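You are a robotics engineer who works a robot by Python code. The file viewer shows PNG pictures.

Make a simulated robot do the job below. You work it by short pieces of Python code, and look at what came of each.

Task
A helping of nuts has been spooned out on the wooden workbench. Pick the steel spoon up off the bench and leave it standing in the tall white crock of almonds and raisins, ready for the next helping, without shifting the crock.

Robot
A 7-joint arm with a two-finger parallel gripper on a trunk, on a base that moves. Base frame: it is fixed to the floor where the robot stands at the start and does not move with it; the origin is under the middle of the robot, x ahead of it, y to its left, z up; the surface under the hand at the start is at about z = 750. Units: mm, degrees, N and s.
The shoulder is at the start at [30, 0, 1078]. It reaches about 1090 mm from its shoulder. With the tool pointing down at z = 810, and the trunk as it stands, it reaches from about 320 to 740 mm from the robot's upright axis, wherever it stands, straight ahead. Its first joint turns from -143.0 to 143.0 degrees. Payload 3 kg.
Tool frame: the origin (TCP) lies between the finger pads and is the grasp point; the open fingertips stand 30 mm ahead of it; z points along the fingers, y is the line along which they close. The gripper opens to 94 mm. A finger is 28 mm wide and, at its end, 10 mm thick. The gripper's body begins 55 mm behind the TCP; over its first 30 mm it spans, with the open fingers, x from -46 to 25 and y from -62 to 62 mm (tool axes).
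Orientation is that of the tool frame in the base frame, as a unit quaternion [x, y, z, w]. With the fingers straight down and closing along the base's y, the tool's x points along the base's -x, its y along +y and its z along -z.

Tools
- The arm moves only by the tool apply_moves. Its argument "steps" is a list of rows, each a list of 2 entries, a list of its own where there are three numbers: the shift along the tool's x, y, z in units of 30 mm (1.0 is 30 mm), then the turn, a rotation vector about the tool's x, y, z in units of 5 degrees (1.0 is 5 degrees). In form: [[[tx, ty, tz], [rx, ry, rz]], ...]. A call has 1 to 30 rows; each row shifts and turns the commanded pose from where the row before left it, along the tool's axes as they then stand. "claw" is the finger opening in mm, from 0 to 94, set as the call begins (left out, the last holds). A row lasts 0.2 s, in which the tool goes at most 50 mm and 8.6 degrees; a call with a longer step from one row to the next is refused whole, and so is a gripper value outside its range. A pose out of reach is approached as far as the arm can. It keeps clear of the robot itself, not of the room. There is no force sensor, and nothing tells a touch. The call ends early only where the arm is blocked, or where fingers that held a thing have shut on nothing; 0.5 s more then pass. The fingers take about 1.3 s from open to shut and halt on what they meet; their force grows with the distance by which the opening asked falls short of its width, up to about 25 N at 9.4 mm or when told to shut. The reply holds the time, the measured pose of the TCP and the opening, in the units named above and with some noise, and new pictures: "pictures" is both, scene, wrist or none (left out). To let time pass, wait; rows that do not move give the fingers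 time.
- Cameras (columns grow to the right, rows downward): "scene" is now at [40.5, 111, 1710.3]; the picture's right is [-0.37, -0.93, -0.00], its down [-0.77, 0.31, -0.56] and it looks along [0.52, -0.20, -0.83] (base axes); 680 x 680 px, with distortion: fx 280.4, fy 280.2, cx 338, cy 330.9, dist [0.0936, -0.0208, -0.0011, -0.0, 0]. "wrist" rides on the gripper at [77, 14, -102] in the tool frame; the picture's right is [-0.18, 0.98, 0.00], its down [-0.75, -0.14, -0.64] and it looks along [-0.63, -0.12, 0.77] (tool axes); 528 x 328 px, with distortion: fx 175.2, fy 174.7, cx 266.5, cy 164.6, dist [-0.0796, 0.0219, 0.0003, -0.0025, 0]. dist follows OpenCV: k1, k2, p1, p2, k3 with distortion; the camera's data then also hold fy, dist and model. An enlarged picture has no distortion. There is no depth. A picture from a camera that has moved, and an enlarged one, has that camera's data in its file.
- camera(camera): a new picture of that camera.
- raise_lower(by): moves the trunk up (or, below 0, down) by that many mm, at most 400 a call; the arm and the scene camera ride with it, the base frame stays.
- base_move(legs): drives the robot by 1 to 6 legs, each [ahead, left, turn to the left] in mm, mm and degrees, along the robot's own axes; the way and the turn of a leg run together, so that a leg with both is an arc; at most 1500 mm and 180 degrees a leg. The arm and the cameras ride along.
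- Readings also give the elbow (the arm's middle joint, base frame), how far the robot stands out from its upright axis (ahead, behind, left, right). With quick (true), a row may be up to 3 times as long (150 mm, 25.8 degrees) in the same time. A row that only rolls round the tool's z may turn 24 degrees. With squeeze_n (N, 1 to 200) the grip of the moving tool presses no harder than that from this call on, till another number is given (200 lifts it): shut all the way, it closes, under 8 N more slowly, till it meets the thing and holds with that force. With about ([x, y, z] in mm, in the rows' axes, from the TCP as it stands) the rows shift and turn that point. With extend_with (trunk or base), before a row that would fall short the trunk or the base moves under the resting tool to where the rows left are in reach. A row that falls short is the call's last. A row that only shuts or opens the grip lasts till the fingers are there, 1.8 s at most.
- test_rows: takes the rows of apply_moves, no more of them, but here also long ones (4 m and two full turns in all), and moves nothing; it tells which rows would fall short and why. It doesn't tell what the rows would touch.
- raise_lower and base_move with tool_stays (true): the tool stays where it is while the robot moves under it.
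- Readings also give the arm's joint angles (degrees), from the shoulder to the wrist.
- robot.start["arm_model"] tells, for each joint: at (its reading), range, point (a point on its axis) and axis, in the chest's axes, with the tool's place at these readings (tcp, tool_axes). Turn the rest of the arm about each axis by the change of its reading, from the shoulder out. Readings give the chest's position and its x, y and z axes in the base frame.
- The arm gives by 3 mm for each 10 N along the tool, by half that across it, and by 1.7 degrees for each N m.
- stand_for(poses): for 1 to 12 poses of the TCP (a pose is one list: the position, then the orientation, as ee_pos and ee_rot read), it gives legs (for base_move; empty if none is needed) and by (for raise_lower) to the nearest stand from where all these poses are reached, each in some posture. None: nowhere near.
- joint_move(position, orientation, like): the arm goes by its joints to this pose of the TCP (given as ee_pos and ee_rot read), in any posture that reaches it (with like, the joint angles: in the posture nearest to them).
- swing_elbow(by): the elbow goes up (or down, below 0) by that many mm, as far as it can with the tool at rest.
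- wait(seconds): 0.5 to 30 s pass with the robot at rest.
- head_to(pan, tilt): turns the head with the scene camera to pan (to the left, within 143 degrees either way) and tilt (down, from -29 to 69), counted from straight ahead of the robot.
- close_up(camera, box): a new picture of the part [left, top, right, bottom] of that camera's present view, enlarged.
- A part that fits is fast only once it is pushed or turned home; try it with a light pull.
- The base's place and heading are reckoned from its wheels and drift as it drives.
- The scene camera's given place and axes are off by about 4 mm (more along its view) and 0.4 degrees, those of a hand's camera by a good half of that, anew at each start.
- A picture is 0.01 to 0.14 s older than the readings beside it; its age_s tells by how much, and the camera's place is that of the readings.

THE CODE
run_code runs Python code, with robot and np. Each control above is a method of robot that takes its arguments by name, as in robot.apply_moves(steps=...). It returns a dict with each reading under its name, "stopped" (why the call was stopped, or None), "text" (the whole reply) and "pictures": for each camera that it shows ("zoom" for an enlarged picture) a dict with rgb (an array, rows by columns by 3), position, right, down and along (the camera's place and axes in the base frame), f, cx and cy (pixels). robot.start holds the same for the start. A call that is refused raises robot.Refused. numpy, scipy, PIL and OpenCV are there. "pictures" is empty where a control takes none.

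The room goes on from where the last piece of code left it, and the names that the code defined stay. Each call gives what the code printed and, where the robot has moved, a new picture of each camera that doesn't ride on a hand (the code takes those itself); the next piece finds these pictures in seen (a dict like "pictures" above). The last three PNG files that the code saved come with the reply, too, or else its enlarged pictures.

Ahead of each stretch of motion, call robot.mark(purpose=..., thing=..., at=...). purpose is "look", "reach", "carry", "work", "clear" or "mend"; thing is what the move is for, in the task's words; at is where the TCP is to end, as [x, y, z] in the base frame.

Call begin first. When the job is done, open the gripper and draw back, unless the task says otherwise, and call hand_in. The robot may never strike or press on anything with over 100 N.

Request:
begin()

```text
The code runs in /workdir/runs/start0.
clock: 0.0
ee_pos: [485.2, -295.5, 990.2]
ee_rot: [0.0, 1.0, 0.0, 0.0]
gripper_width: 94.0
joint angles: [31.0, 16.3, 2.1, 22.2, -4.1, 14.2, -31.2]
elbow: [365.6, -221.2, 1410.7]
trunk travel left (down, up): [-170.0, 220.0]
robot x, y, heading: [-1.9, 0.4, -0.0]
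stands out: [552.0, 265.0, 235.0, 359.0]
chest position: [3.7, -1.6, 1162.4]
chest axes: [[1.0, 0.0, -0.0023], [0.0, 1.0, 0.0015], [0.0023, -0.0015, 1.0]]
head pan, tilt: [-21.7, 56.1]
at 0 s; pictures: scene
```

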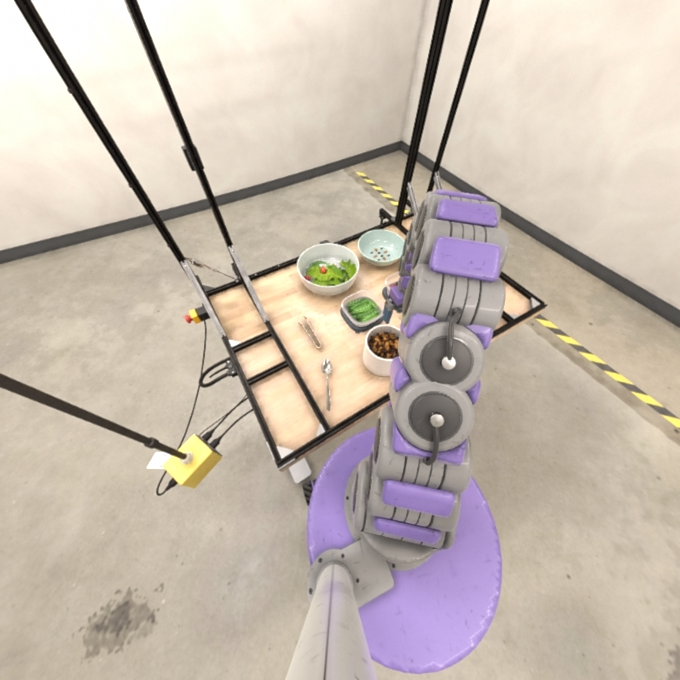

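```python
from PIL import Image
import json
def save(p,name):
    Image.fromarray(p['rgb']).save(name)
print(robot.start.keys())
print(robot.start['arm_model'])
r=robot.close_up(camera='scene',box=[270,280,430,440]); z1=r['pictures']['zoom']; save(z1,'z1.png'); print({k:v for k,v in z1.items() if k!='rgb'}, z1['rgb'].shape)
r=robot.camera(camera='wrist'); w0=r['pictures']['wrist']; save(w0,'w0.png'); print({k:v for k,v in w0.items() if k!='rgb'})
r=robot.close_up(camera='scene',box=[190,180,470,480]); z2=r['pictures']['zoom']; save(z2,'z2.png')
print(r['text'])
```

```text
dict_keys(['stopped', 'text', 'clock', 'ee_pos', 'ee_rot', 'gripper_width', 'joint angles', 'elbow', 'trunk travel left (down, up)', 'robot x, y, heading', 'stands out', 'chest position', 'chest axes', 'head pan, tilt', 'pictures', 'arm_model'])
{'at': [31.02, 16.27, 2.11, 22.15, -4.1, 14.16, -31.17], 'range': [[-141.0, 141.0], [-24.0, 37.0], [-36.0, 36.0], [-17.0, 37.0], [-164.0, 164.0], [-39.0, 39.0], [-172.0, 172.0]], 'point': [[27.5, 1.6, -84.1], [74.8, -26.8, 124.0], [161.3, -81.7, 214.0], [363.4, -221.0, 248.6], [402.9, -245.0, 198.5], [480.7, -292.0, 27.9], [480.9, -292.2, -32.1]], 'axis': [[0.0023, -0.0015, -1.0], [1.5458, 2.5711, -0.0002], [1.132, -0.6807, -1.5017], [2.245, 3.3049, 0.1942], [0.5805, -0.3511, -0.7347], [1.5529, 2.5668, 0.0002], [0.0037, -0.0022, -1.0]], 'slides': [False, False, False, False, False, False, False], 'tcp': [481.4, -292.4, -167.1], 'tool_axes': [[-1.0, 0.0001, -0.0037], [0.0001, 1.0, -0.0022], [0.0037, -0.0022, -1.0]]}
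{'position': array([  40.5,  111. , 1710.3]), 'right': array([-3.693e-01, -9.293e-01, -5.000e-04]), 'down': array([-0.7724,  0.3073, -0.5558]), 'along': array([ 0.5167, -0.2049, -0.8313]), 'f': 1202.3, 'cx': 289.6, 'cy': 217.5, 'age_s': 0.026} (680, 680, 3)
{'position': array([ 408.4, -281.5, 1091.9]), 'right': array([1.846e-01, 9.828e-01, 9.000e-04]), 'down': array([ 0.7546, -0.1423,  0.6406]), 'along': array([ 0.6297, -0.1175, -0.7679]), 'f': 175.2, 'cx': 266.5, 'cy': 164.6, 'fy': 174.7, 'dist': array([-0.0796,  0.0219,  0.0003, -0.0025,  0.    ]), 'model': 'radial', 'age_s': 0.032}
2.32 times; it has an f, cx and cy of its own
at 0 s; pictures: z1.png, w0.png, z2.png
```

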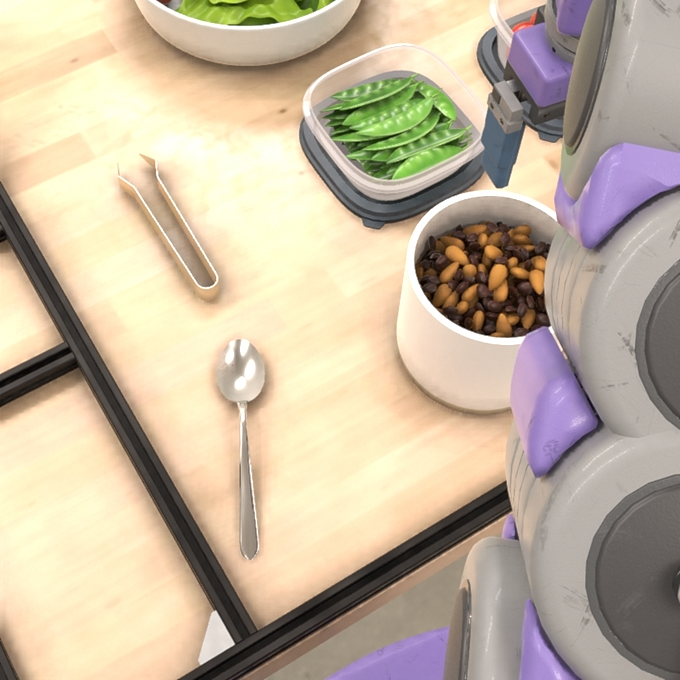

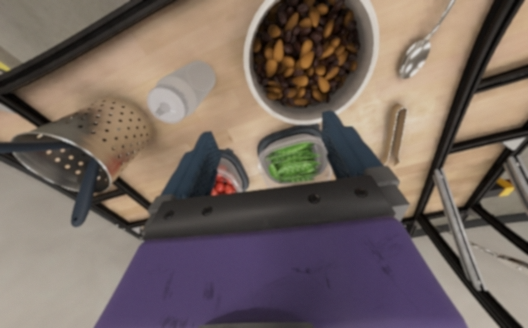

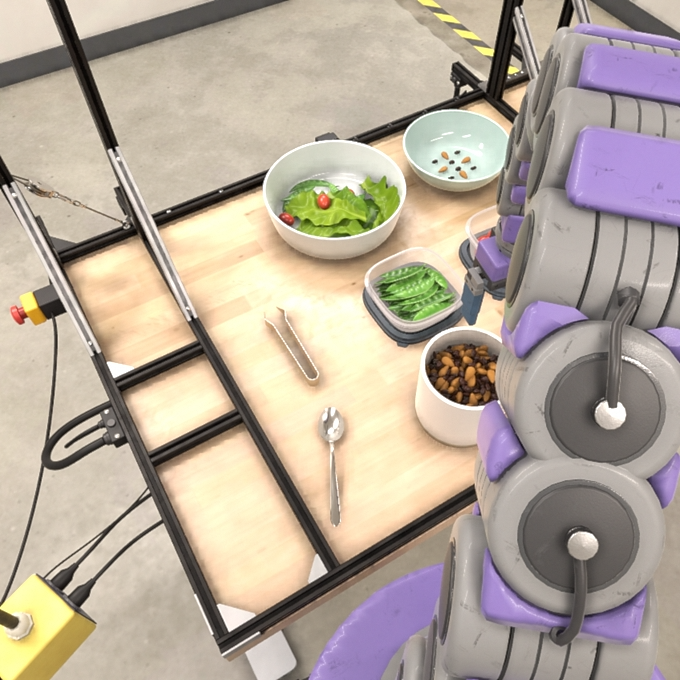

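```python
import cv2
from scipy.spatial.transform import Rotation as R
def ray(p,u,v):
    if 'dist' in p:
        K=np.array([[p['f'],0,p['cx']],[0,p.get('fy',p['f']),p['cy']],[0,0,1]])
        x,y=cv2.undistortPointsIter(np.array([[[u,v]]],float),K,np.array(p['dist'],float),None,None,(3,100,1e-9))[0,0]
    else:
        x=(u-p['cx'])/p['f']; y=(v-p['cy'])/p['f']
    d=x*np.array(p['right'])+y*np.array(p['down'])+np.array(p['along'])
    return np.array(p['position'],float),d/np.linalg.norm(d)
def onz(p,u,v,z):
    o,d=ray(p,u,v); return o+d*(z-o[2])/d[2]
def proj(p,P):
    P=np.atleast_2d(P)-np.array(p['position'])
    M=np.array([p['right'],p['down'],p['along']])
    c=P@M.T
    if 'dist' in p:
        K=np.array([[p['f'],0,p['cx']],[0,p.get('fy',p['f']),p['cy']],[0,0,1]])
        return cv2.projectPoints(c.astype(float),np.zeros(3),np.zeros(3),K,np.array(p['dist'],float))[0][:,0]
    return np.c_[c[:,0]/c[:,2]*p['f']+p['cx'],c[:,1]/c[:,2]*p['f']+p['cy']]
def tri(obs):
    A=np.zeros((3,3));b=np.zeros(3);rs=[]
    for p,u,v in obs:
        o,d=ray(p,u,v);M=np.eye(3)-np.outer(d,d);A+=M;b+=M@o;rs.append((o,M))
    X=np.linalg.solve(A,b)
    return X,[round(float(np.linalg.norm(M@(X-o))),1) for o,M in rs]
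np.set_printoptions(precision=2,suppress=True)
def zoom(cam,box,name):
    z=robot.close_up(camera=cam,box=box)['pictures']['zoom']; save(z,name); return z
zs=zoom('scene',[295,350,361,416],'zs.png')
zw=zoom('wrist',[230,0,470,150],'zw.png')
zc=zoom('scene',[350,310,420,380],'zc.png')
print(zs['rgb'].shape,zw['rgb'].shape)
for uv in [(240,339),(242,403),(250,559)]: print(onz(z1,*uv,752))
```

```text
(680, 680, 3) (328, 528, 3)
[530.62 -35.33 752.  ]
[471.2  -15.13 752.  ]
[340.32  26.71 752.  ]
at 0 s; pictures: zs.png, zw.png, zc.png
```

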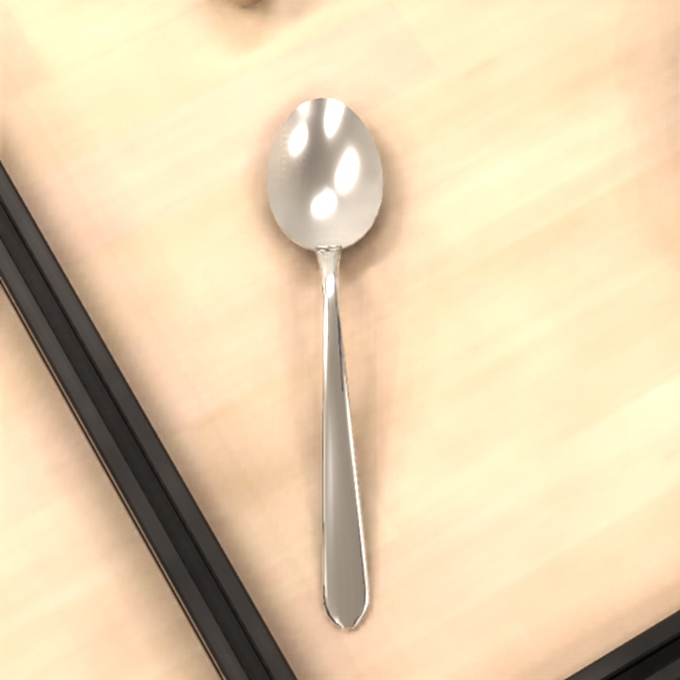

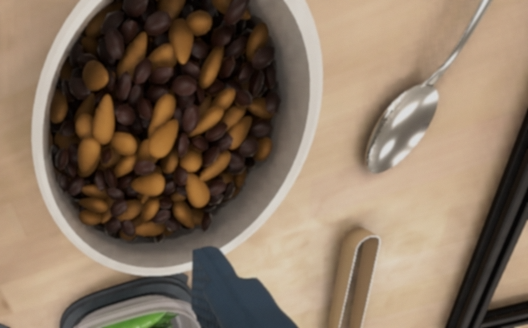

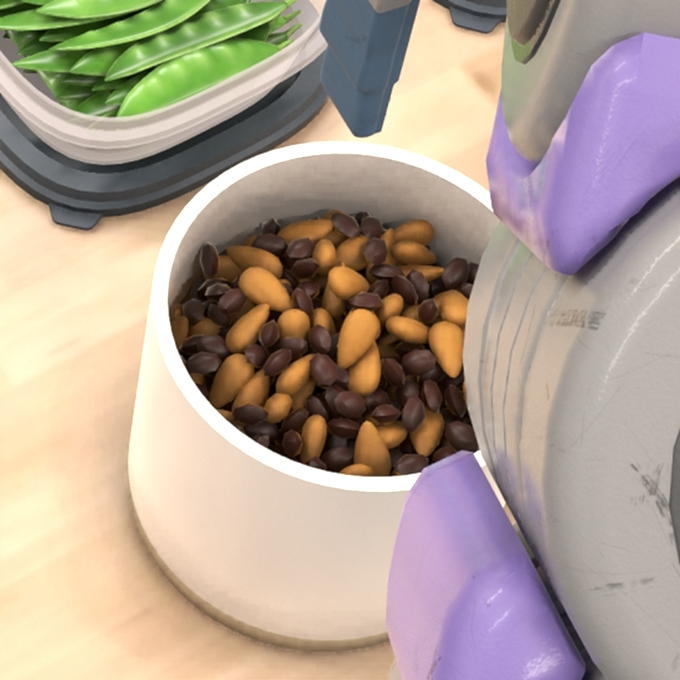

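```python
from scipy.optimize import least_squares
print('tip',tri([(zs,322,98),(zw,372,172)]))
print('neck',tri([(zs,328,248),(zw,428,84)]))
print('tongs',tri([(z1,207,289),(zw,372,237)]))
rimS=[(153,290),(165,238),(200,192),(260,155),(340,141),(420,156),(485,188),(162,353),(200,411),(260,459),(330,486),(400,490)]
rimW=[(32,140),(42,70),(78,0),(44,210),(85,257),(150,276),(240,244),(290,191),(316,130),(323,70),(308,0)]
def res(x,obs):
    out=[]
    for p,pts in obs:
        for uv in pts:
            P=onz(p,*uv,x[2]); out.append(np.hypot(*(P[:2]-x[:2]))-x[3])
    return out
s=least_squares(res,[430,-210,880,70],args=([(zc,rimS),(zw,rimW)],)); print(s.x,s.fun)
rim=s.x
botS=[(129,480),(145,540),(190,595),(250,634),(320,649),(380,643)]
for zb in (745,750,755):
    print([np.hypot(*(onz(zc,*uv,zb)[:2]-rim[:2])).round(1) for uv in botS])
# almonds
for a,b in [((358,337),(165,138)),((265,287),(199,190)),((372,448),(180,40)),((407,329),(122,143)),((346,281),(149,185)),((448,347),(103,118))]:
    print(tri([(zc,*a),(zw,*b)]))
for uv in [(322,98),(267,180),(384,180),(328,248),(323,300),(339,300),(322,450),(353,450),(322,595),(370,595),(346,630)]: print(uv,onz(zs,*uv,755))
```

```text
tip (array([532.5 , -36.42, 743.31]), [2.3, 2.3])
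neck (array([472.57, -16.83, 746.63]), [2.2, 2.2])
tongs (array([589.11, -24.92, 753.35]), [0.6, 0.6])
[ 453.9  -238.62  872.85   75.08] [ 1.34  1.84  1.16  0.55 -0.48 -2.19 -2.36  1.13 -0.5  -1.27 -1.65 -2.48
  0.33  1.05  1.94  2.33  0.82 -1.31 -1.64 -0.28 -0.17  0.29  1.54]
[np.float64(75.6), np.float64(75.7), np.float64(74.5), np.float64(74.8), np.float64(73.9), np.float64(73.2)]
[np.float64(76.2), np.float64(77.1), np.float64(76.6), np.float64(77.2), np.float64(76.2), np.float64(75.2)]
[np.float64(76.9), np.float64(78.6), np.float64(78.8), np.float64(79.6), np.float64(78.6), np.float64(77.3)]
(array([ 451.18, -238.17,  856.91]), [1.6, 1.6])
(array([ 484.63, -217.36,  853.04]), [1.9, 1.9])
(array([ 411.5 , -226.5 ,  847.29]), [3.0, 3.0])
(array([ 451.55, -261.18,  846.97]), [2.6, 2.6])
(array([ 476.77, -247.65,  850.76]), [2.2, 2.2])
(array([ 436.94, -270.29,  851.13]), [3.1, 3.1])
(322, 98) [529.02 -34.41 755.  ]
(267, 180) [504.79  -3.99 755.  ]
(384, 180) [488.99 -43.72 755.  ]
(328, 248) [471.13 -15.24 755.  ]
(323, 300) [452.83  -6.53 755.  ]
(339, 300) [450.73 -11.83 755.  ]
(322, 450) [400.48  13.27 755.  ]
(353, 450) [396.53   3.31 755.  ]
(322, 595) [352.68  31.   755.  ]
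(370, 595) [346.72  16.02 755.  ]
(346, 630) [338.58  27.69 755.  ]
at 0 s; pictures: none, as the robot has not moved
```

```python
zf=zoom('scene',[372,275,422,330],'zf.png')
zf2=zoom('wrist',[140,80,420,250],'zf2.png')
zf3=zoom('wrist',[370,0,490,90],'zf3.png')
```

```text
at 0 s; pictures: zf.png, zf2.png, zf3.png
```

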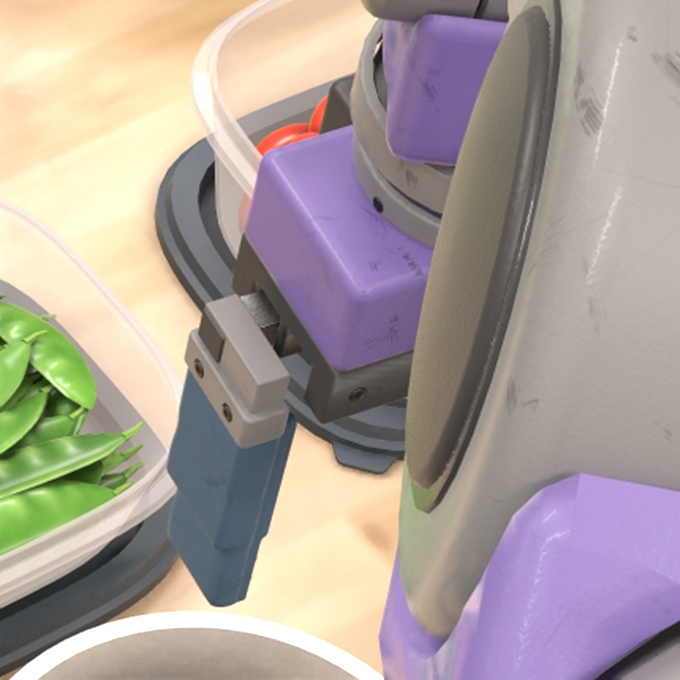

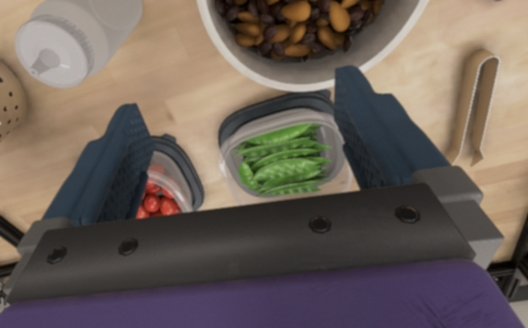

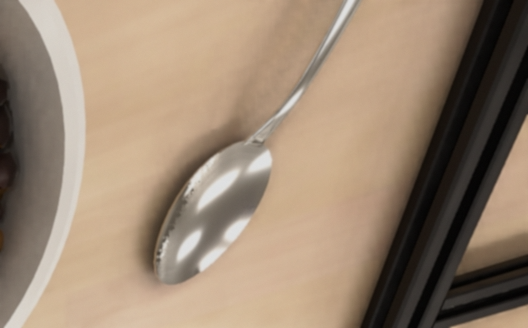

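```python
p0=np.array(robot.start['ee_pos']);R0=R.from_quat(robot.start['ee_rot'])
for t in [(14,57,30),(-14,57,30),(14,47,30),(14,-47,30),(14,-57,30),(-14,-47,30),(-14,47,30)]:
    P=p0+R0.apply(t); print(t,proj(zf,P),proj(zf2,P))
A=onz(zs,346,630,750);B=onz(zs,322,98,757)
d=(B-A);d[2]=0;d/=np.linalg.norm(d);n=np.array([-d[1],d[0],0]);print(A,B,d,np.degrees(np.arctan2(d[1],d[0])))
for uv in [(166,283),(256,141),(275,122),(295,97),(320,55),(353,0)]:
    o,r_=ray(zf3,*uv);t=((A-o)@n)/(r_@n);P=o+t*r_;print(uv,P,(P-A)@d)
def Rtool(yaw,pitch):
    # pitch>0 : fingers point forward
    return R.from_euler('z',yaw,degrees=True)*R.from_euler('y',-pitch,degrees=True)*R.from_quat([0,1,0,0])
am=robot.start['arm_model']
def fk(q,chest=None):
    T=np.eye(4);pts=[]
    for i in range(7):
        ax=np.array(am['axis'][i]);pt=np.array(am['point'][i])
        pts.append(T[:3,:3]@pt+T[:3,3])
        Rm=R.from_rotvec(ax*np.radians(q[i]-am['at'][i])).as_matrix()
        M=np.eye(4);M[:3,:3]=Rm;M[:3,3]=pt-Rm@pt;T=T@M
    c=np.array(robot.start['chest position'])
    return T[:3,:3]@np.array(am['tcp'])+T[:3,3]+c,T[:3,:3]@np.array(am['tool_axes']).T,np.array(pts)+c
def rows_from(p,Rm,poses):
    rows=[]
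    for P,Q in poses:
        rows.append([(Rm.inv().apply(np.array(P)-p)/30).tolist(),(np.degrees((Rm.inv()*Q).as_rotvec())/5).tolist()]);p=np.array(P,float);Rm=Q
    return rows
for th in (0,20,35):
  for yaw in (-18,30,60,90):
    poses=[([380,15,900],Rtool(-18,th)),([380,15,782],Rtool(-18,th)),([400,0,950],Rtool(-18,th)),([454,-238,1040],Rtool(yaw,th-90)),([454,-238,920],Rtool(yaw,th-90))]
    print(th,yaw,robot.test_rows(steps=rows_from(p0,R0,poses))['text'])
```

```text
(14, 57, 30) [[243.16 602.46]] [[357.94  64.74]]
(-14, 57, 30) [[194.79 523.1 ]] [[354.25 118.95]]
(14, 47, 30) [[276.91 591.03]] [[334.55  68.82]]
(14, -47, 30) [[586.97 486.04]] [[132.89 104.01]]
(14, -57, 30) [[619.21 475.12]] [[113.2  107.45]]
(-14, -47, 30) [[534.46 410.22]] [[153.46 150.04]]
(-14, 47, 30) [[228.13 512.03]] [[333.57 122.15]]
[340.14  27.26 750.  ] [528.  -34.1 757. ] [ 0.95 -0.31  0.  ] -18.08804678304624
(166, 283) [531.36 -35.2  741.02] 201.15802262343837
(256, 141) [471.27 -15.57 743.91] 137.94249552326343
(275, 122) [464.36 -13.31 748.37] 130.67325618911775
(295, 97) [455.83 -10.53 751.06] 121.70276559670279
(320, 55) [442.34  -6.12 750.59] 107.50974369831475
(353, 0) [425.99  -0.78 750.16] 90.30829777405688
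0 -18 would fall short: row 4, 5 (row 4: joint 6 at its end (1 is at the shoulder); short by 96.0 mm and 34.0 degrees; no clear posture reaches the last pose from here; it does with the base 300.0 mm ahead and 0.0 to the left; with extend_with the robot looks for a place from which the rows are in reach)
0 30 would fall short: row 4, 5 (row 4: joint 6 at its end (1 is at the shoulder); short by 65.0 mm and 25.0 degrees; no clear posture reaches the last pose from here; it does with the base 100.0 mm ahead and 0.0 to the left; it does with the tool turned by [0.0, 0.0, 15.0] degrees about the base axes; with extend_with the robot looks for a place from which the rows are in reach)
0 60 every row is in reach
0 90 every row is in reach
20 -18 would fall short: row 1, 2, 3, 4, 5 (row 1: joint 4 at its end (1 is at the shoulder); short by 86.0 mm and 7.0 degrees; no clear posture reaches the last pose from here; it does with the base 200.0 mm ahead and 0.0 to the left; it does with the tool turned by [0.0, -22.0, -20.0] degrees about the base axes; with extend_with the robot looks for a place from which the rows are in reach)
20 30 would fall short: row 1, 2, 3 (row 1: joint 4 at its end (1 is at the shoulder); short by 86.0 mm and 7.0 degrees; another posture of the arm reaches the last pose; with extend_with the robot looks for a place from which the rows are in reach)
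20 60 would fall short: row 1, 2, 3, 4 (row 1: joint 4 at its end (1 is at the shoulder); short by 86.0 mm and 7.0 degrees; another posture of the arm reaches the last pose; with extend_with the robot looks for a place from which the rows are in reach)
20 90 would fall short: row 1, 2, 3, 4 (row 1: joint 4 at its end (1 is at the shoulder); short by 86.0 mm and 7.0 degrees; another posture of the arm reaches the last pose; with extend_with the robot looks for a place from which the rows are in reach)
35 -18 would fall short: row 1, 2, 3, 4, 5 (row 1: joint 4 at its end (1 is at the shoulder); short by 141.0 mm and 16.0 degrees; no clear posture reaches the last pose from here; it does with the base 100.0 mm ahead and 0.0 to the left; it does with the tool turned by [3.0, -12.0, -9.0] degrees about the base axes; with extend_with the robot looks for a place from which the rows are in reach)
35 30 would fall short: row 1, 2, 3, 4 (row 1: joint 4 at its end (1 is at the shoulder); short by 141.0 mm and 16.0 degrees; another posture of the arm reaches the last pose; with extend_with the robot looks for a place from which the rows are in reach)
35 60 would fall short: row 1, 2, 3, 4 (row 1: joint 4 at its end (1 is at the shoulder); short by 141.0 mm and 16.0 degrees; another posture of the arm reaches the last pose; with extend_with the robot looks for a place from which the rows are in reach)
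35 90 would fall short: row 1, 2, 3, 4 (row 1: joint 4 at its end (1 is at the shoulder); short by 141.0 mm and 16.0 degrees; another posture of the arm reaches the last pose; with extend_with the robot looks for a place from which the rows are in reach)
at 0 s; pictures: scene
```

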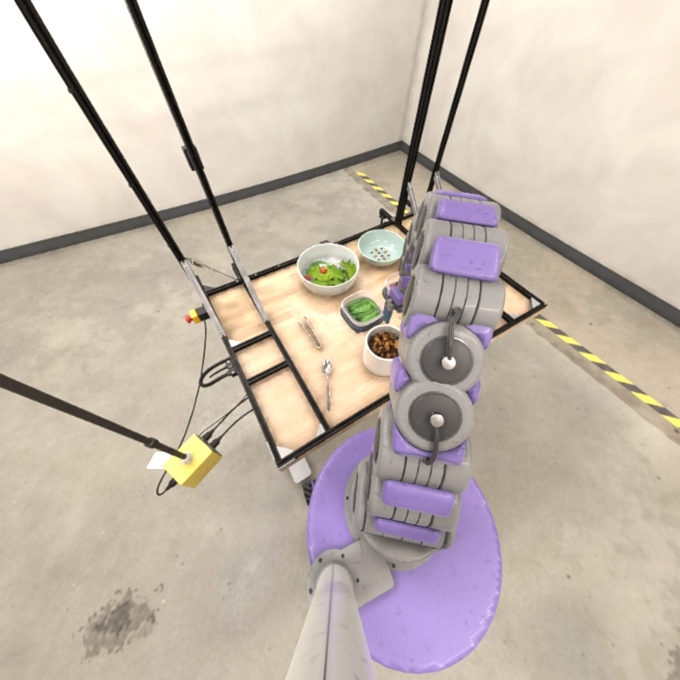

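```python
obs=[((14,57,30),(213,607)),((-14,57,30),(167,536)),((14,47,30),(246,598))]
a=np.mean([ray(zf,*uv)[1] for t,uv in obs],0);b=np.mean([p0+R0.apply(t)-zf['position'] for t,uv in obs],0);a/=np.linalg.norm(a);b/=np.linalg.norm(b)
Cs=R.from_rotvec(np.cross(a,b));print(np.degrees(Cs.as_rotvec()))
def cs(p):
    q=dict(p)
    for k in('right','down','along'): q[k]=Cs.apply(np.array(p[k]))
    return q
print('tip',tri([(cs(zs),322,98),(zf3,166,283)]))
print('neck',tri([(cs(zs),328,248),(zf3,256,141)]))
print('tongs',tri([(cs(z1),207,289),(zw,372,237)]))
s=least_squares(res,[430,-210,880,70],args=([(cs(zc),rimS),(zw,rimW)],)); print(s.x,s.fun);rim=s.x
for zb in (745,750,755):
    print([float(np.hypot(*(onz(cs(zc),*uv,zb)[:2]-rim[:2])).round(1)) for uv in botS])
for a,b in [((358,337),(165,138)),((265,287),(199,190)),((372,448),(180,40)),((407,329),(122,143)),((346,281),(149,185)),((448,347),(103,118))]:
    print(tri([(cs(zc),*a),(zw,*b)]))
A=onz(cs(zs),346,630,752);B=onz(cs(zs),322,98,758)
d=(B-A);d[2]=0;d/=np.linalg.norm(d);n=np.array([-d[1],d[0],0]);print(A,B,d,np.degrees(np.arctan2(d[1],d[0])))
for uv in [(166,283),(256,141),(275,122),(295,97),(320,55),(353,0)]:
    o,r_=ray(zf3,*uv);t=((A-o)@n)/(r_@n);P=o+t*r_;print(uv,P,(P-A)@d)
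for uv in [(0,180),(130,420),(258,630),(505,482)]: print('rail',onz(cs(z1),*uv,770))
for th in (0,5,10,15,20):
    for zz in (782,850,900):
        print(th,zz,robot.test_rows(steps=rows_from(p0,R0,[([385,5,zz],Rtool(-18,th))]))['text'])
```

```text
[-0.42  0.02 -0.25]
tip (array([527.81, -43.89, 754.05]), [1.0, 1.0])
neck (array([469.66, -24.21, 755.6 ]), [0.5, 0.5])
tongs (array([583.16, -32.87, 763.6 ]), [0.2, 0.2])
[ 450.75 -241.12  882.     72.68] [-0.07  0.29 -0.14  0.06  0.36  0.14  1.18  0.28 -0.47 -0.14  0.55  0.68
 -1.41 -1.05 -0.31  1.08  0.36 -0.93 -0.9   0.17 -0.13 -0.14  0.52]
[70.1, 68.9, 67.4, 68.4, 69.2, 70.5]
[70.5, 70.3, 69.6, 70.8, 71.5, 72.4]
[71.1, 71.8, 71.7, 73.3, 73.8, 74.3]
(array([ 447.01, -241.44,  868.66]), [0.7, 0.7])
(array([ 479.16, -221.28,  865.51]), [0.3, 0.3])
(array([ 409.16, -230.19,  856.38]), [0.2, 0.2])
(array([ 447.1 , -263.59,  859.75]), [0.1, 0.1])
(array([ 471.01, -250.39,  864.71]), [0.2, 0.2])
(array([ 433.24, -272.54,  862.8 ]), [0.1, 0.1])
[338.89  19.11 752.  ] [526.87 -43.16 758.  ] [ 0.95 -0.31  0.  ] -18.32564294554558
(166, 283) [527.31 -43.3  752.57] 198.49383077157233
(256, 141) [469.26 -24.07 755.04] 137.3363939798277
(275, 122) [462.57 -21.86 759.32] 130.29626507165779
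(295, 97) [454.33 -19.13 761.87] 121.60635475032461
(320, 55) [441.27 -14.8  761.35] 107.85241025957687
(353, 0) [425.44  -9.56 760.85] 91.17513268209468
rail [767.46 111.76 770.  ]
rail [482.89  71.93 770.  ]
rail [280.4   34.04 770.  ]
rail [ 316.05 -197.25  770.  ]
0 782 every row is in reach
0 850 every row is in reach
0 900 every row is in reach
5 782 every row is in reach
5 850 every row is in reach
5 900 every row is in reach
10 782 every row is in reach
10 850 every row is in reach
10 900 every row is in reach
15 782 every row is in reach
15 850 would fall short: row 1 (row 1: joint 4 at its end (1 is at the shoulder); short by 13.0 mm and 1.0 degrees; the last pose is in reach with the trunk moved by 50.0 mm; with extend_with the robot looks for a place from which the rows are in reach)
15 900 would fall short: row 1 (row 1: joint 4 at its end (1 is at the shoulder); short by 48.0 mm and 3.0 degrees; the last pose is in reach with the trunk moved by 100.0 mm; with extend_with the robot looks for a place from which the rows are in reach)
20 782 every row is in reach
20 850 would fall short: row 1 (row 1: joint 4 at its end (1 is at the shoulder); short by 62.0 mm and 5.0 degrees; the last pose is in reach with the trunk moved by 50.0 mm; with extend_with the robot looks for a place from which the rows are in reach)
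20 900 would fall short: row 1 (row 1: joint 4 at its end (1 is at the shoulder); short by 78.0 mm and 7.0 degrees; the last pose is in reach with the trunk moved by 100.0 mm; with extend_with the robot looks for a place from which the rows are in reach)
at 0 s; pictures: scene
```

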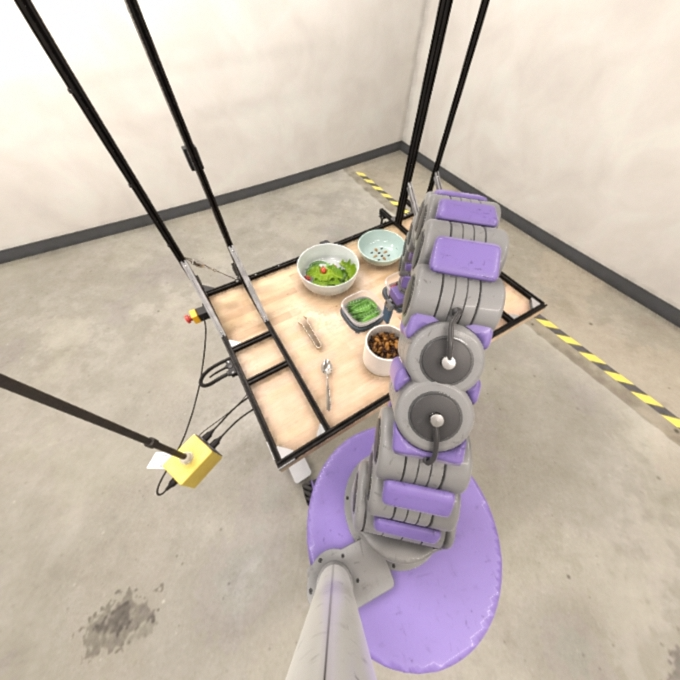

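```python
from scipy.spatial.transform import Slerp
from math import comb
cur=[p0.copy(),R0]
def bez(ctrl,t):
    n_=len(ctrl)-1;return sum(comb(n_,i)*t**i*(1-t)**(n_-i)*np.array(c,float) for i,c in enumerate(ctrl))
def ease(N,a=0.25):
    t=(np.arange(N)+.5)/N;v=np.minimum(1,np.minimum(t,1-t)/a);return np.cumsum(v)/v.sum()
def path(ctrl,Ra,Rb,N,rwin=(0,1)):
    ts=np.linspace(0,1,400);P=np.array([bez(ctrl,t) for t in ts]);L=np.r_[0,np.cumsum(np.linalg.norm(np.diff(P,axis=0),axis=1))];L/=L[-1]
    sl=Slerp([0,1],R.concatenate([Ra,Rb]))
    return [(bez(ctrl,np.interp(u,L,ts)),sl(float(np.clip((u-rwin[0])/(rwin[1]-rwin[0]),0,1)))) for u in ease(N)]
def go(poses,**kw):
    global last
    rows=rows_from(cur[0],cur[1],poses)
    last=robot.apply_moves(steps=rows,**kw)
    cur[0]=np.array(poses[-1][0],float);cur[1]=poses[-1][1]
    print(last['text']);print('err',np.array(last['ee_pos'])-cur[0],np.degrees((R.from_quat(last['ee_rot'])*cur[1].inv()).as_rotvec()),last['stopped'])
    return last
Rg=Rtool(-18.3,6)
G=A+d*46;G[2]=753
zt=Rg.apply([0,0,1])
Tg=G-30*zt;H=Tg-55*zt;print(Tg,H)
ps=path([p0,[440,-130,990],H-130*zt+[10,0,0],H],R0,Rg,14)
for P,Q in ps: print(P)
t=robot.test_rows(steps=rows_from(*cur,ps))['text'];print(t)
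if t.startswith('every'):
    robot.mark(purpose='reach',thing='steel spoon',at=Tg.tolist())
    r=go(ps,claw=36,pictures='wrist');w1=r['pictures']['wrist'];save(w1,'w1.png')
    zw1=zoom('wrist',[160,40,400,200],'zw1.png')
```

```text
[379.58   5.63 782.84] [374.12   7.43 837.53]
[ 483.77 -290.29  990.19]
[ 479.36 -274.67  990.05]
[ 471.66 -248.76  989.44]
[ 460.23 -212.71  987.63]
[ 448.11 -177.    984.36]
[ 435.4  -141.73  979.13]
[ 422.25 -107.14  971.22]
[408.92 -73.72 959.52]
[395.95 -42.62 942.4 ]
[384.56 -16.33 917.86]
[376.79   1.12 885.41]
[374.32   6.71 859.13]
[374.04   7.53 842.94]
[374.12   7.43 837.53]
every row is in reach
clock: 4.0
ee_pos: [372.9, 8.2, 840.3]
ee_rot: [0.159, 0.986, -0.006, 0.051]
gripper_width: 35.6
joint angles: [-3.0, 18.3, 4.8, 35.6, 16.3, -8.1, -2.3]
elbow: [403.1, -6.4, 1293.1]
joints allow a turn about the tool's z of: [240.0, -290.0]
trunk travel left (down, up): [-170.0, 220.0]
robot x, y, heading: [-1.9, 0.4, -0.0]
stands out: [469.0, 265.0, 235.0, 235.0]
chest position: [3.3, 1.1, 1162.5]
chest axes: [[1.0, 0.0, -0.0022], [0.0, 1.0, -0.0006], [0.0022, 0.0006, 1.0]]
head pan, tilt: [-21.7, 56.1]
err [-1.22  0.77  2.77] [ 0.28  0.03 -0.01] None
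at 4 s; pictures: scene, w1.png, zw1.png
```

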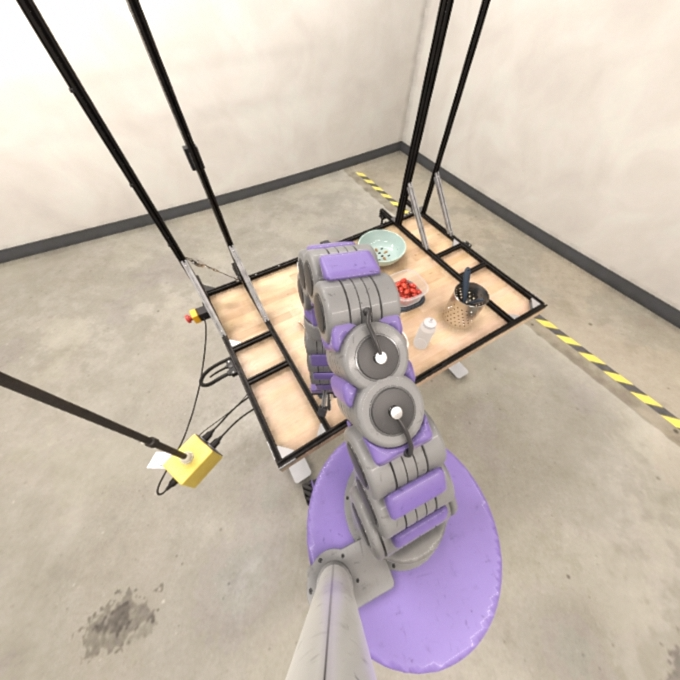

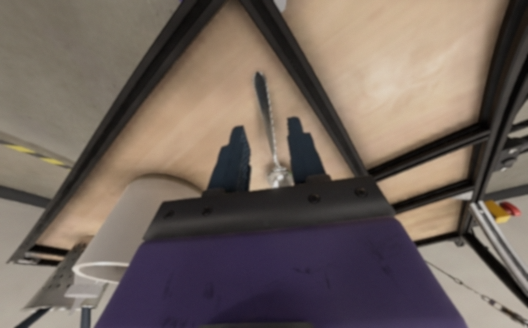

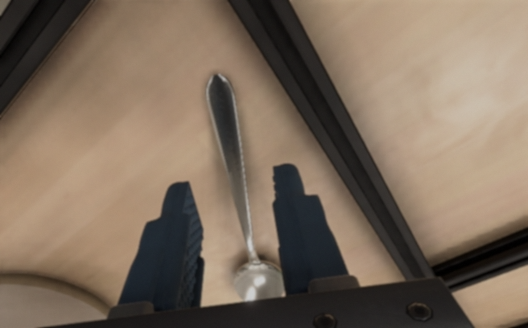

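```python
r=robot.close_up(camera='wrist',box=[215,60,315,122]);za=r['pictures']['zoom'];print(r['text'],za['position'],zw1['position'],w1['position'])
zb_=zoom('wrist',[225,130,325,192],'zb.png')
def big(p,name,k=2,pts=None):
    im=cv2.resize(p['rgb'],None,fx=k,fy=k,interpolation=cv2.INTER_CUBIC).copy()
    if pts is not None:
        for u,v in proj(p,pts):
            if abs(u)<5000 and abs(v)<5000: cv2.circle(im,(int((u+.5)*k),int((v+.5)*k)),2,(255,0,0),-1)
    Image.fromarray(im).save(name)
prof=[(0,752),(20,754),(46,757),(91,761),(121,762),(137,755.5),(198,754)]
SP=np.array([[*(A+d*s_)[:2],z_] for s_,z_ in prof])
big(za,'za.png',pts=SP);big(zb_,'zb.png',pts=SP)
zk=zoom('wrist',[50,160,250,290],'zk.png')
an=np.radians(np.arange(0,360,10))
def circ(c,r_,z): return np.c_[c[0]+r_*np.cos(an),c[1]+r_*np.sin(an),np.full(len(an),z)]
big(zk,'zk.png',pts=np.r_[circ(rim,rim[3],rim[2]),circ(rim,rim[3],750)])
```

```text
5.00 times; it has an f, cx and cy of its own [294.6  47.3 934.5] [294.6  47.3 934.5] [294.6  47.3 934.5]
at 4 s; pictures: za.png, zb.png, zk.png
```

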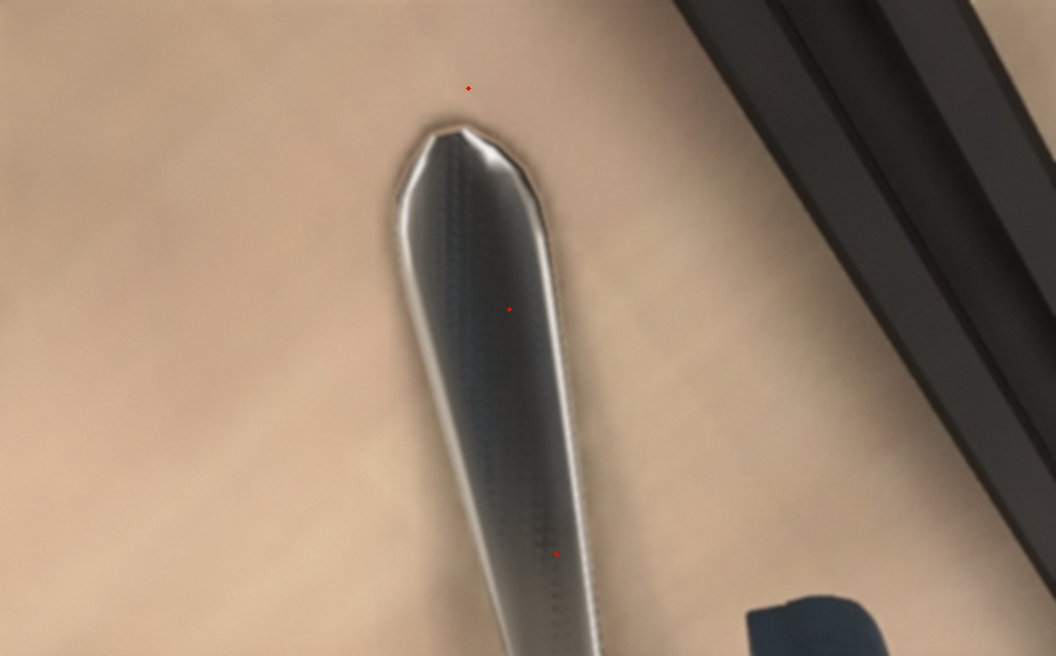

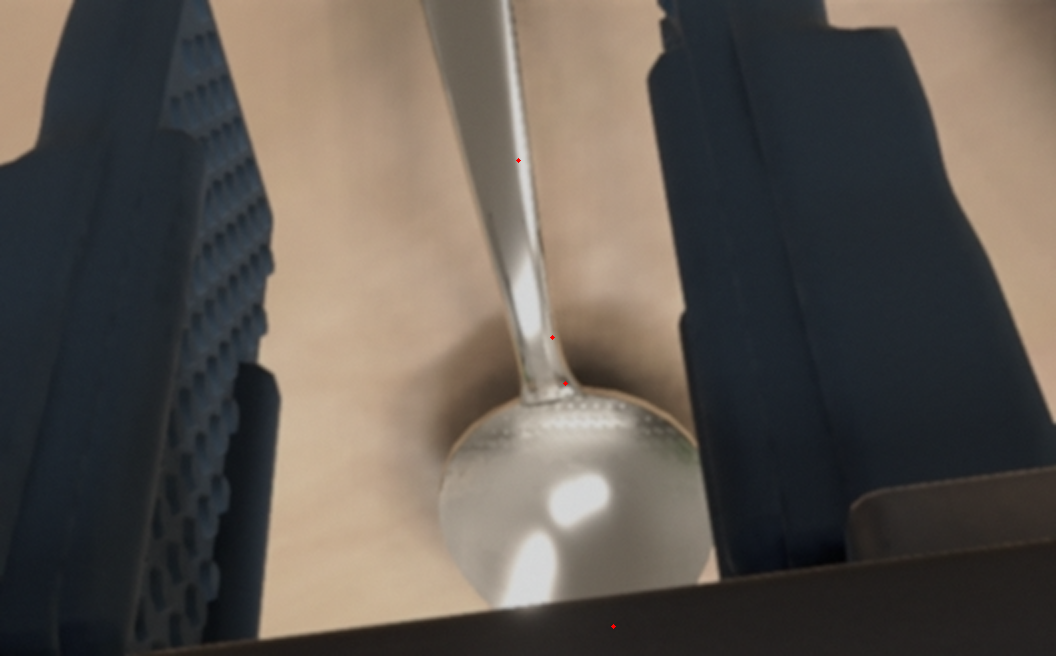

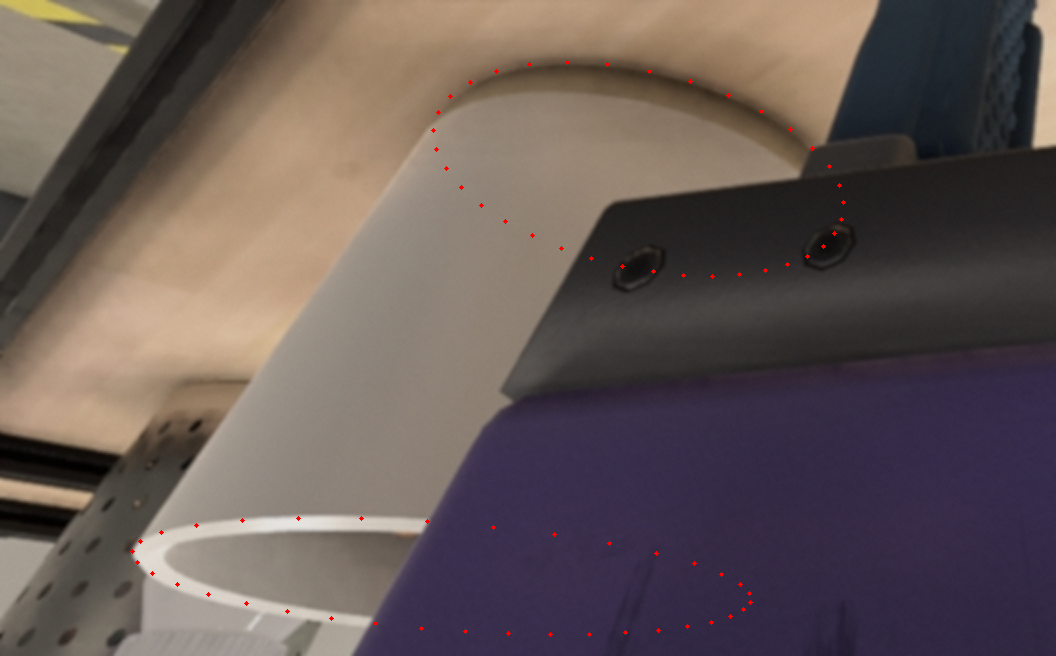

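```python
print('neck',tri([(zb_,276,198),(zf3,256,141)]),tri([(zb_,276,198),(zf3,256,141),(cs(zs),328,248)]))
print('end',tri([(za,224,63),(cs(zs),346,630)]),onz(za,224,63,751.5))
A2=onz(za,224,63,751.5);N2=tri([(zb_,276,198),(zf3,256,141)])[0]
d2=N2-A2;d2[2]=0;d2/=np.linalg.norm(d2);n2=np.array([-d2[1],d2[0],0]);print(np.degrees(np.arctan2(d2[1],d2[0])))
for p,uv,z_ in [(za,(198,105),753),(za,(271,103),753),(za,(240,277),756),(za,(294,270),756),(zb_,(232,80),760),(zb_,(266,76),760),(zb_,(220,252),757),(zb_,(357,250),757)]:
    P=onz(p,*uv,z_);print(uv,(P-A2)@d2,(P-A2)@n2)
for uv in [(166,283),(256,141),(275,122),(295,97),(320,55),(353,0)]:
    o,r_=ray(zf3,*uv);t=((A2-o)@n2)/(r_@n2);P=o+t*r_;print(uv,P,(P-A2)@d2)
# inner foot of rail seen in two wrist views
for z_ in (745,750,755,770):
    print(z_,[onz(zw1,*uv,z_)[:2] for uv in [(228,0),(320,147),(404,277)]],[onz(zf3,*uv,z_)[:2] for uv in [(364,326),(484,0)]])
```

```text
neck (array([468.79, -25.92, 757.39]), [0.1, 0.1]) (array([469.19, -25.1 , 756.92]), [1.0, 0.4, 1.3])
end (array([335.53,  19.56, 767.4 ]), [1.7, 1.7]) [340.98  15.76 751.5 ]
-18.060542589826476
(198, 105) 5.929600002803299 -6.562341518981139
(271, 103) 8.34598673399676 7.541126727486404
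(240, 277) 41.92135270577185 -5.937680356323309
(294, 270) 42.63691507633811 6.132119808194956
(232, 80) 87.57170367604333 -4.355493837841287
(266, 76) 88.02889074471159 4.009721112149744
(220, 252) 154.77514650437078 -20.009544308313803
(357, 250) 162.58181952020257 20.64832466167334
(166, 283) [526.58 -44.77 754.65] 195.22055309859775
(256, 141) [468.82 -25.93 757.47] 134.46301905979013
(275, 122) [462.18 -23.76 761.76] 127.47729576311727
(295, 97) [453.98 -21.09 764.34] 118.8569204612032
(320, 55) [441.02 -16.86 763.9 ] 105.21840441775065
(353, 0) [425.3  -11.74 763.5 ] 88.68991488334993
745 [array([319.19,  35.3 ]), array([408.93,  48.94]), array([563.52,  74.28])] [array([575.3 ,  81.78]), array([436.6 ,  58.57])]
750 [array([318.54,  35.62]), array([405.91,  48.89]), array([556.42,  73.57])] [array([572.9 ,  76.54]), array([436.19,  53.67])]
755 [array([317.89,  35.93]), array([402.89,  48.85]), array([549.33,  72.85])] [array([570.49,  71.31]), array([435.79,  48.77])]
770 [array([315.95,  36.88]), array([393.84,  48.72]), array([528.04,  70.72])] [array([563.28,  55.6 ]), array([434.57,  34.06])]
at 4 s; pictures: none, as the robot has not moved
```

```python
Rg=Rtool(-18.1,6);zt=Rg.apply([0,0,1])
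G=A2+d2*40;G[2]=752.5
Tg=G-30*zt;print(Tg)
robot.mark(purpose='reach',thing='steel spoon',at=Tg.tolist())
r=go(path([cur[0],Tg+[0.8,-0.5,-0.5]],cur[1],Rg,5),pictures='wrist')
w2=r['pictures']['wrist'];save(w2,'w2.png')
zg=zoom('wrist',[205,80,325,170],'zg.png');big(zg,'zg.png')
```

```text
[376.03   4.33 782.34]
clock: 5.4
ee_pos: [376.4, 4.0, 785.4]
ee_rot: [0.159, 0.986, -0.005, 0.051]
gripper_width: 35.6
joint angles: [-3.3, 21.9, 6.7, 33.9, 13.3, -9.4, -3.0]
elbow: [416.8, -18.5, 1233.2]
joints allow a turn about the tool's z of: [240.0, -280.0]
trunk travel left (down, up): [-170.0, 220.0]
robot x, y, heading: [-1.9, 0.4, -0.0]
stands out: [489.0, 265.0, 235.0, 235.0]
chest position: [3.6, 1.0, 1162.4]
chest axes: [[1.0, 0.0, -0.0024], [0.0, 1.0, -0.0006], [0.0024, 0.0006, 1.0]]
head pan, tilt: [-21.7, 56.1]
err [-0.43  0.17  3.56] [ 0.39  0.02 -0.2 ] None
at 5 s; pictures: scene, w2.png, zg.png
```

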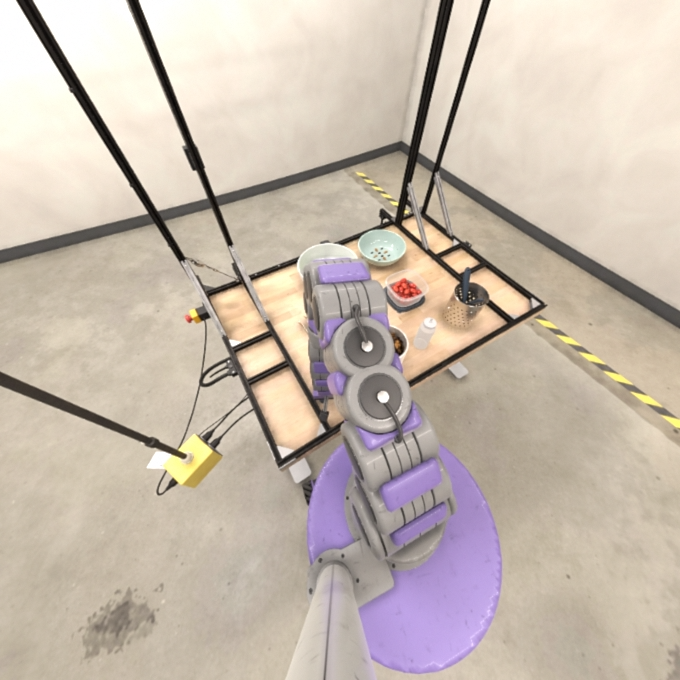

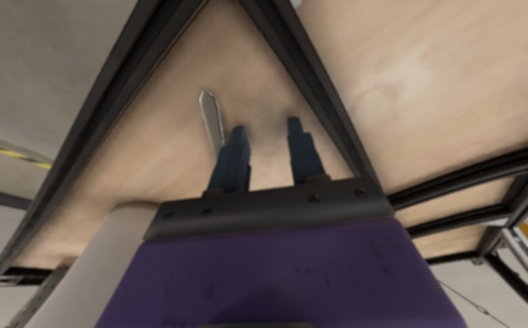

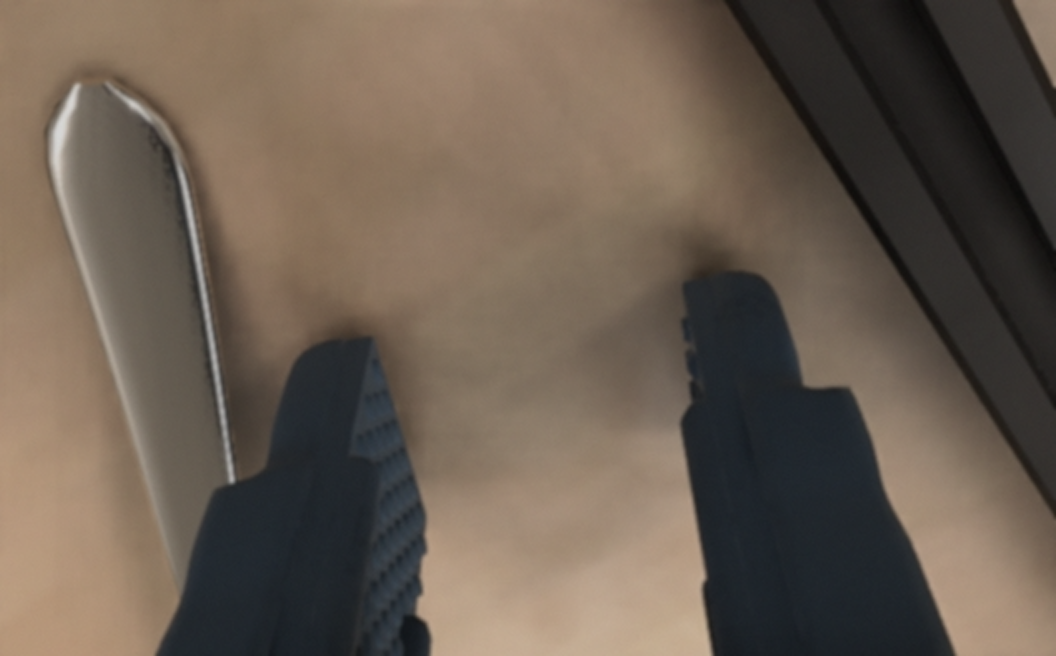

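```python
w2=robot.camera(camera='wrist')['pictures']['wrist']
SP=np.array([[*(A2+d2*s_)[:2],z_] for s_,z_ in prof])
big(w2,'w2.png',pts=np.r_[circ(rim,rim[3],rim[2]),circ(rim,rim[3],750),SP,[[318.54,35.62,750],[405.91,48.89,750],[556.42,73.57,750]]])
zh=zoom('wrist',[150,80,310,200],'zh.png');big(zh,'zh.png')
zi=zoom('scene',[280,340,380,440],'zi.png')
for uv,z_ in [((46,40),751.5),((23,70),753),((90,72),753),((67,220),756),((114,215),756),((88,292),758)]:
    P=onz(zg,*uv,z_);print(P,(P-A2)@d2,(P-A2)@n2)
```

```text
[324.17 -16.05 751.5 ] -6.120644446104379 -35.455273522942946
[326.16 -23.71 753.  ] -1.852420809708405 -42.11766178267945
[333.21 -12.08 753.  ] 1.2441156024732019 -28.87695463316659
[358.43 -40.06 756.  ] 33.89344790657862 -47.65981559671219
[362.9  -29.23 756.  ] 34.784265870735595 -35.97420141135446
[378.52 -50.22 758.  ] 56.14526201173388 -51.09072288770188
at 5 s; pictures: w2.png, zh.png, zi.png
```

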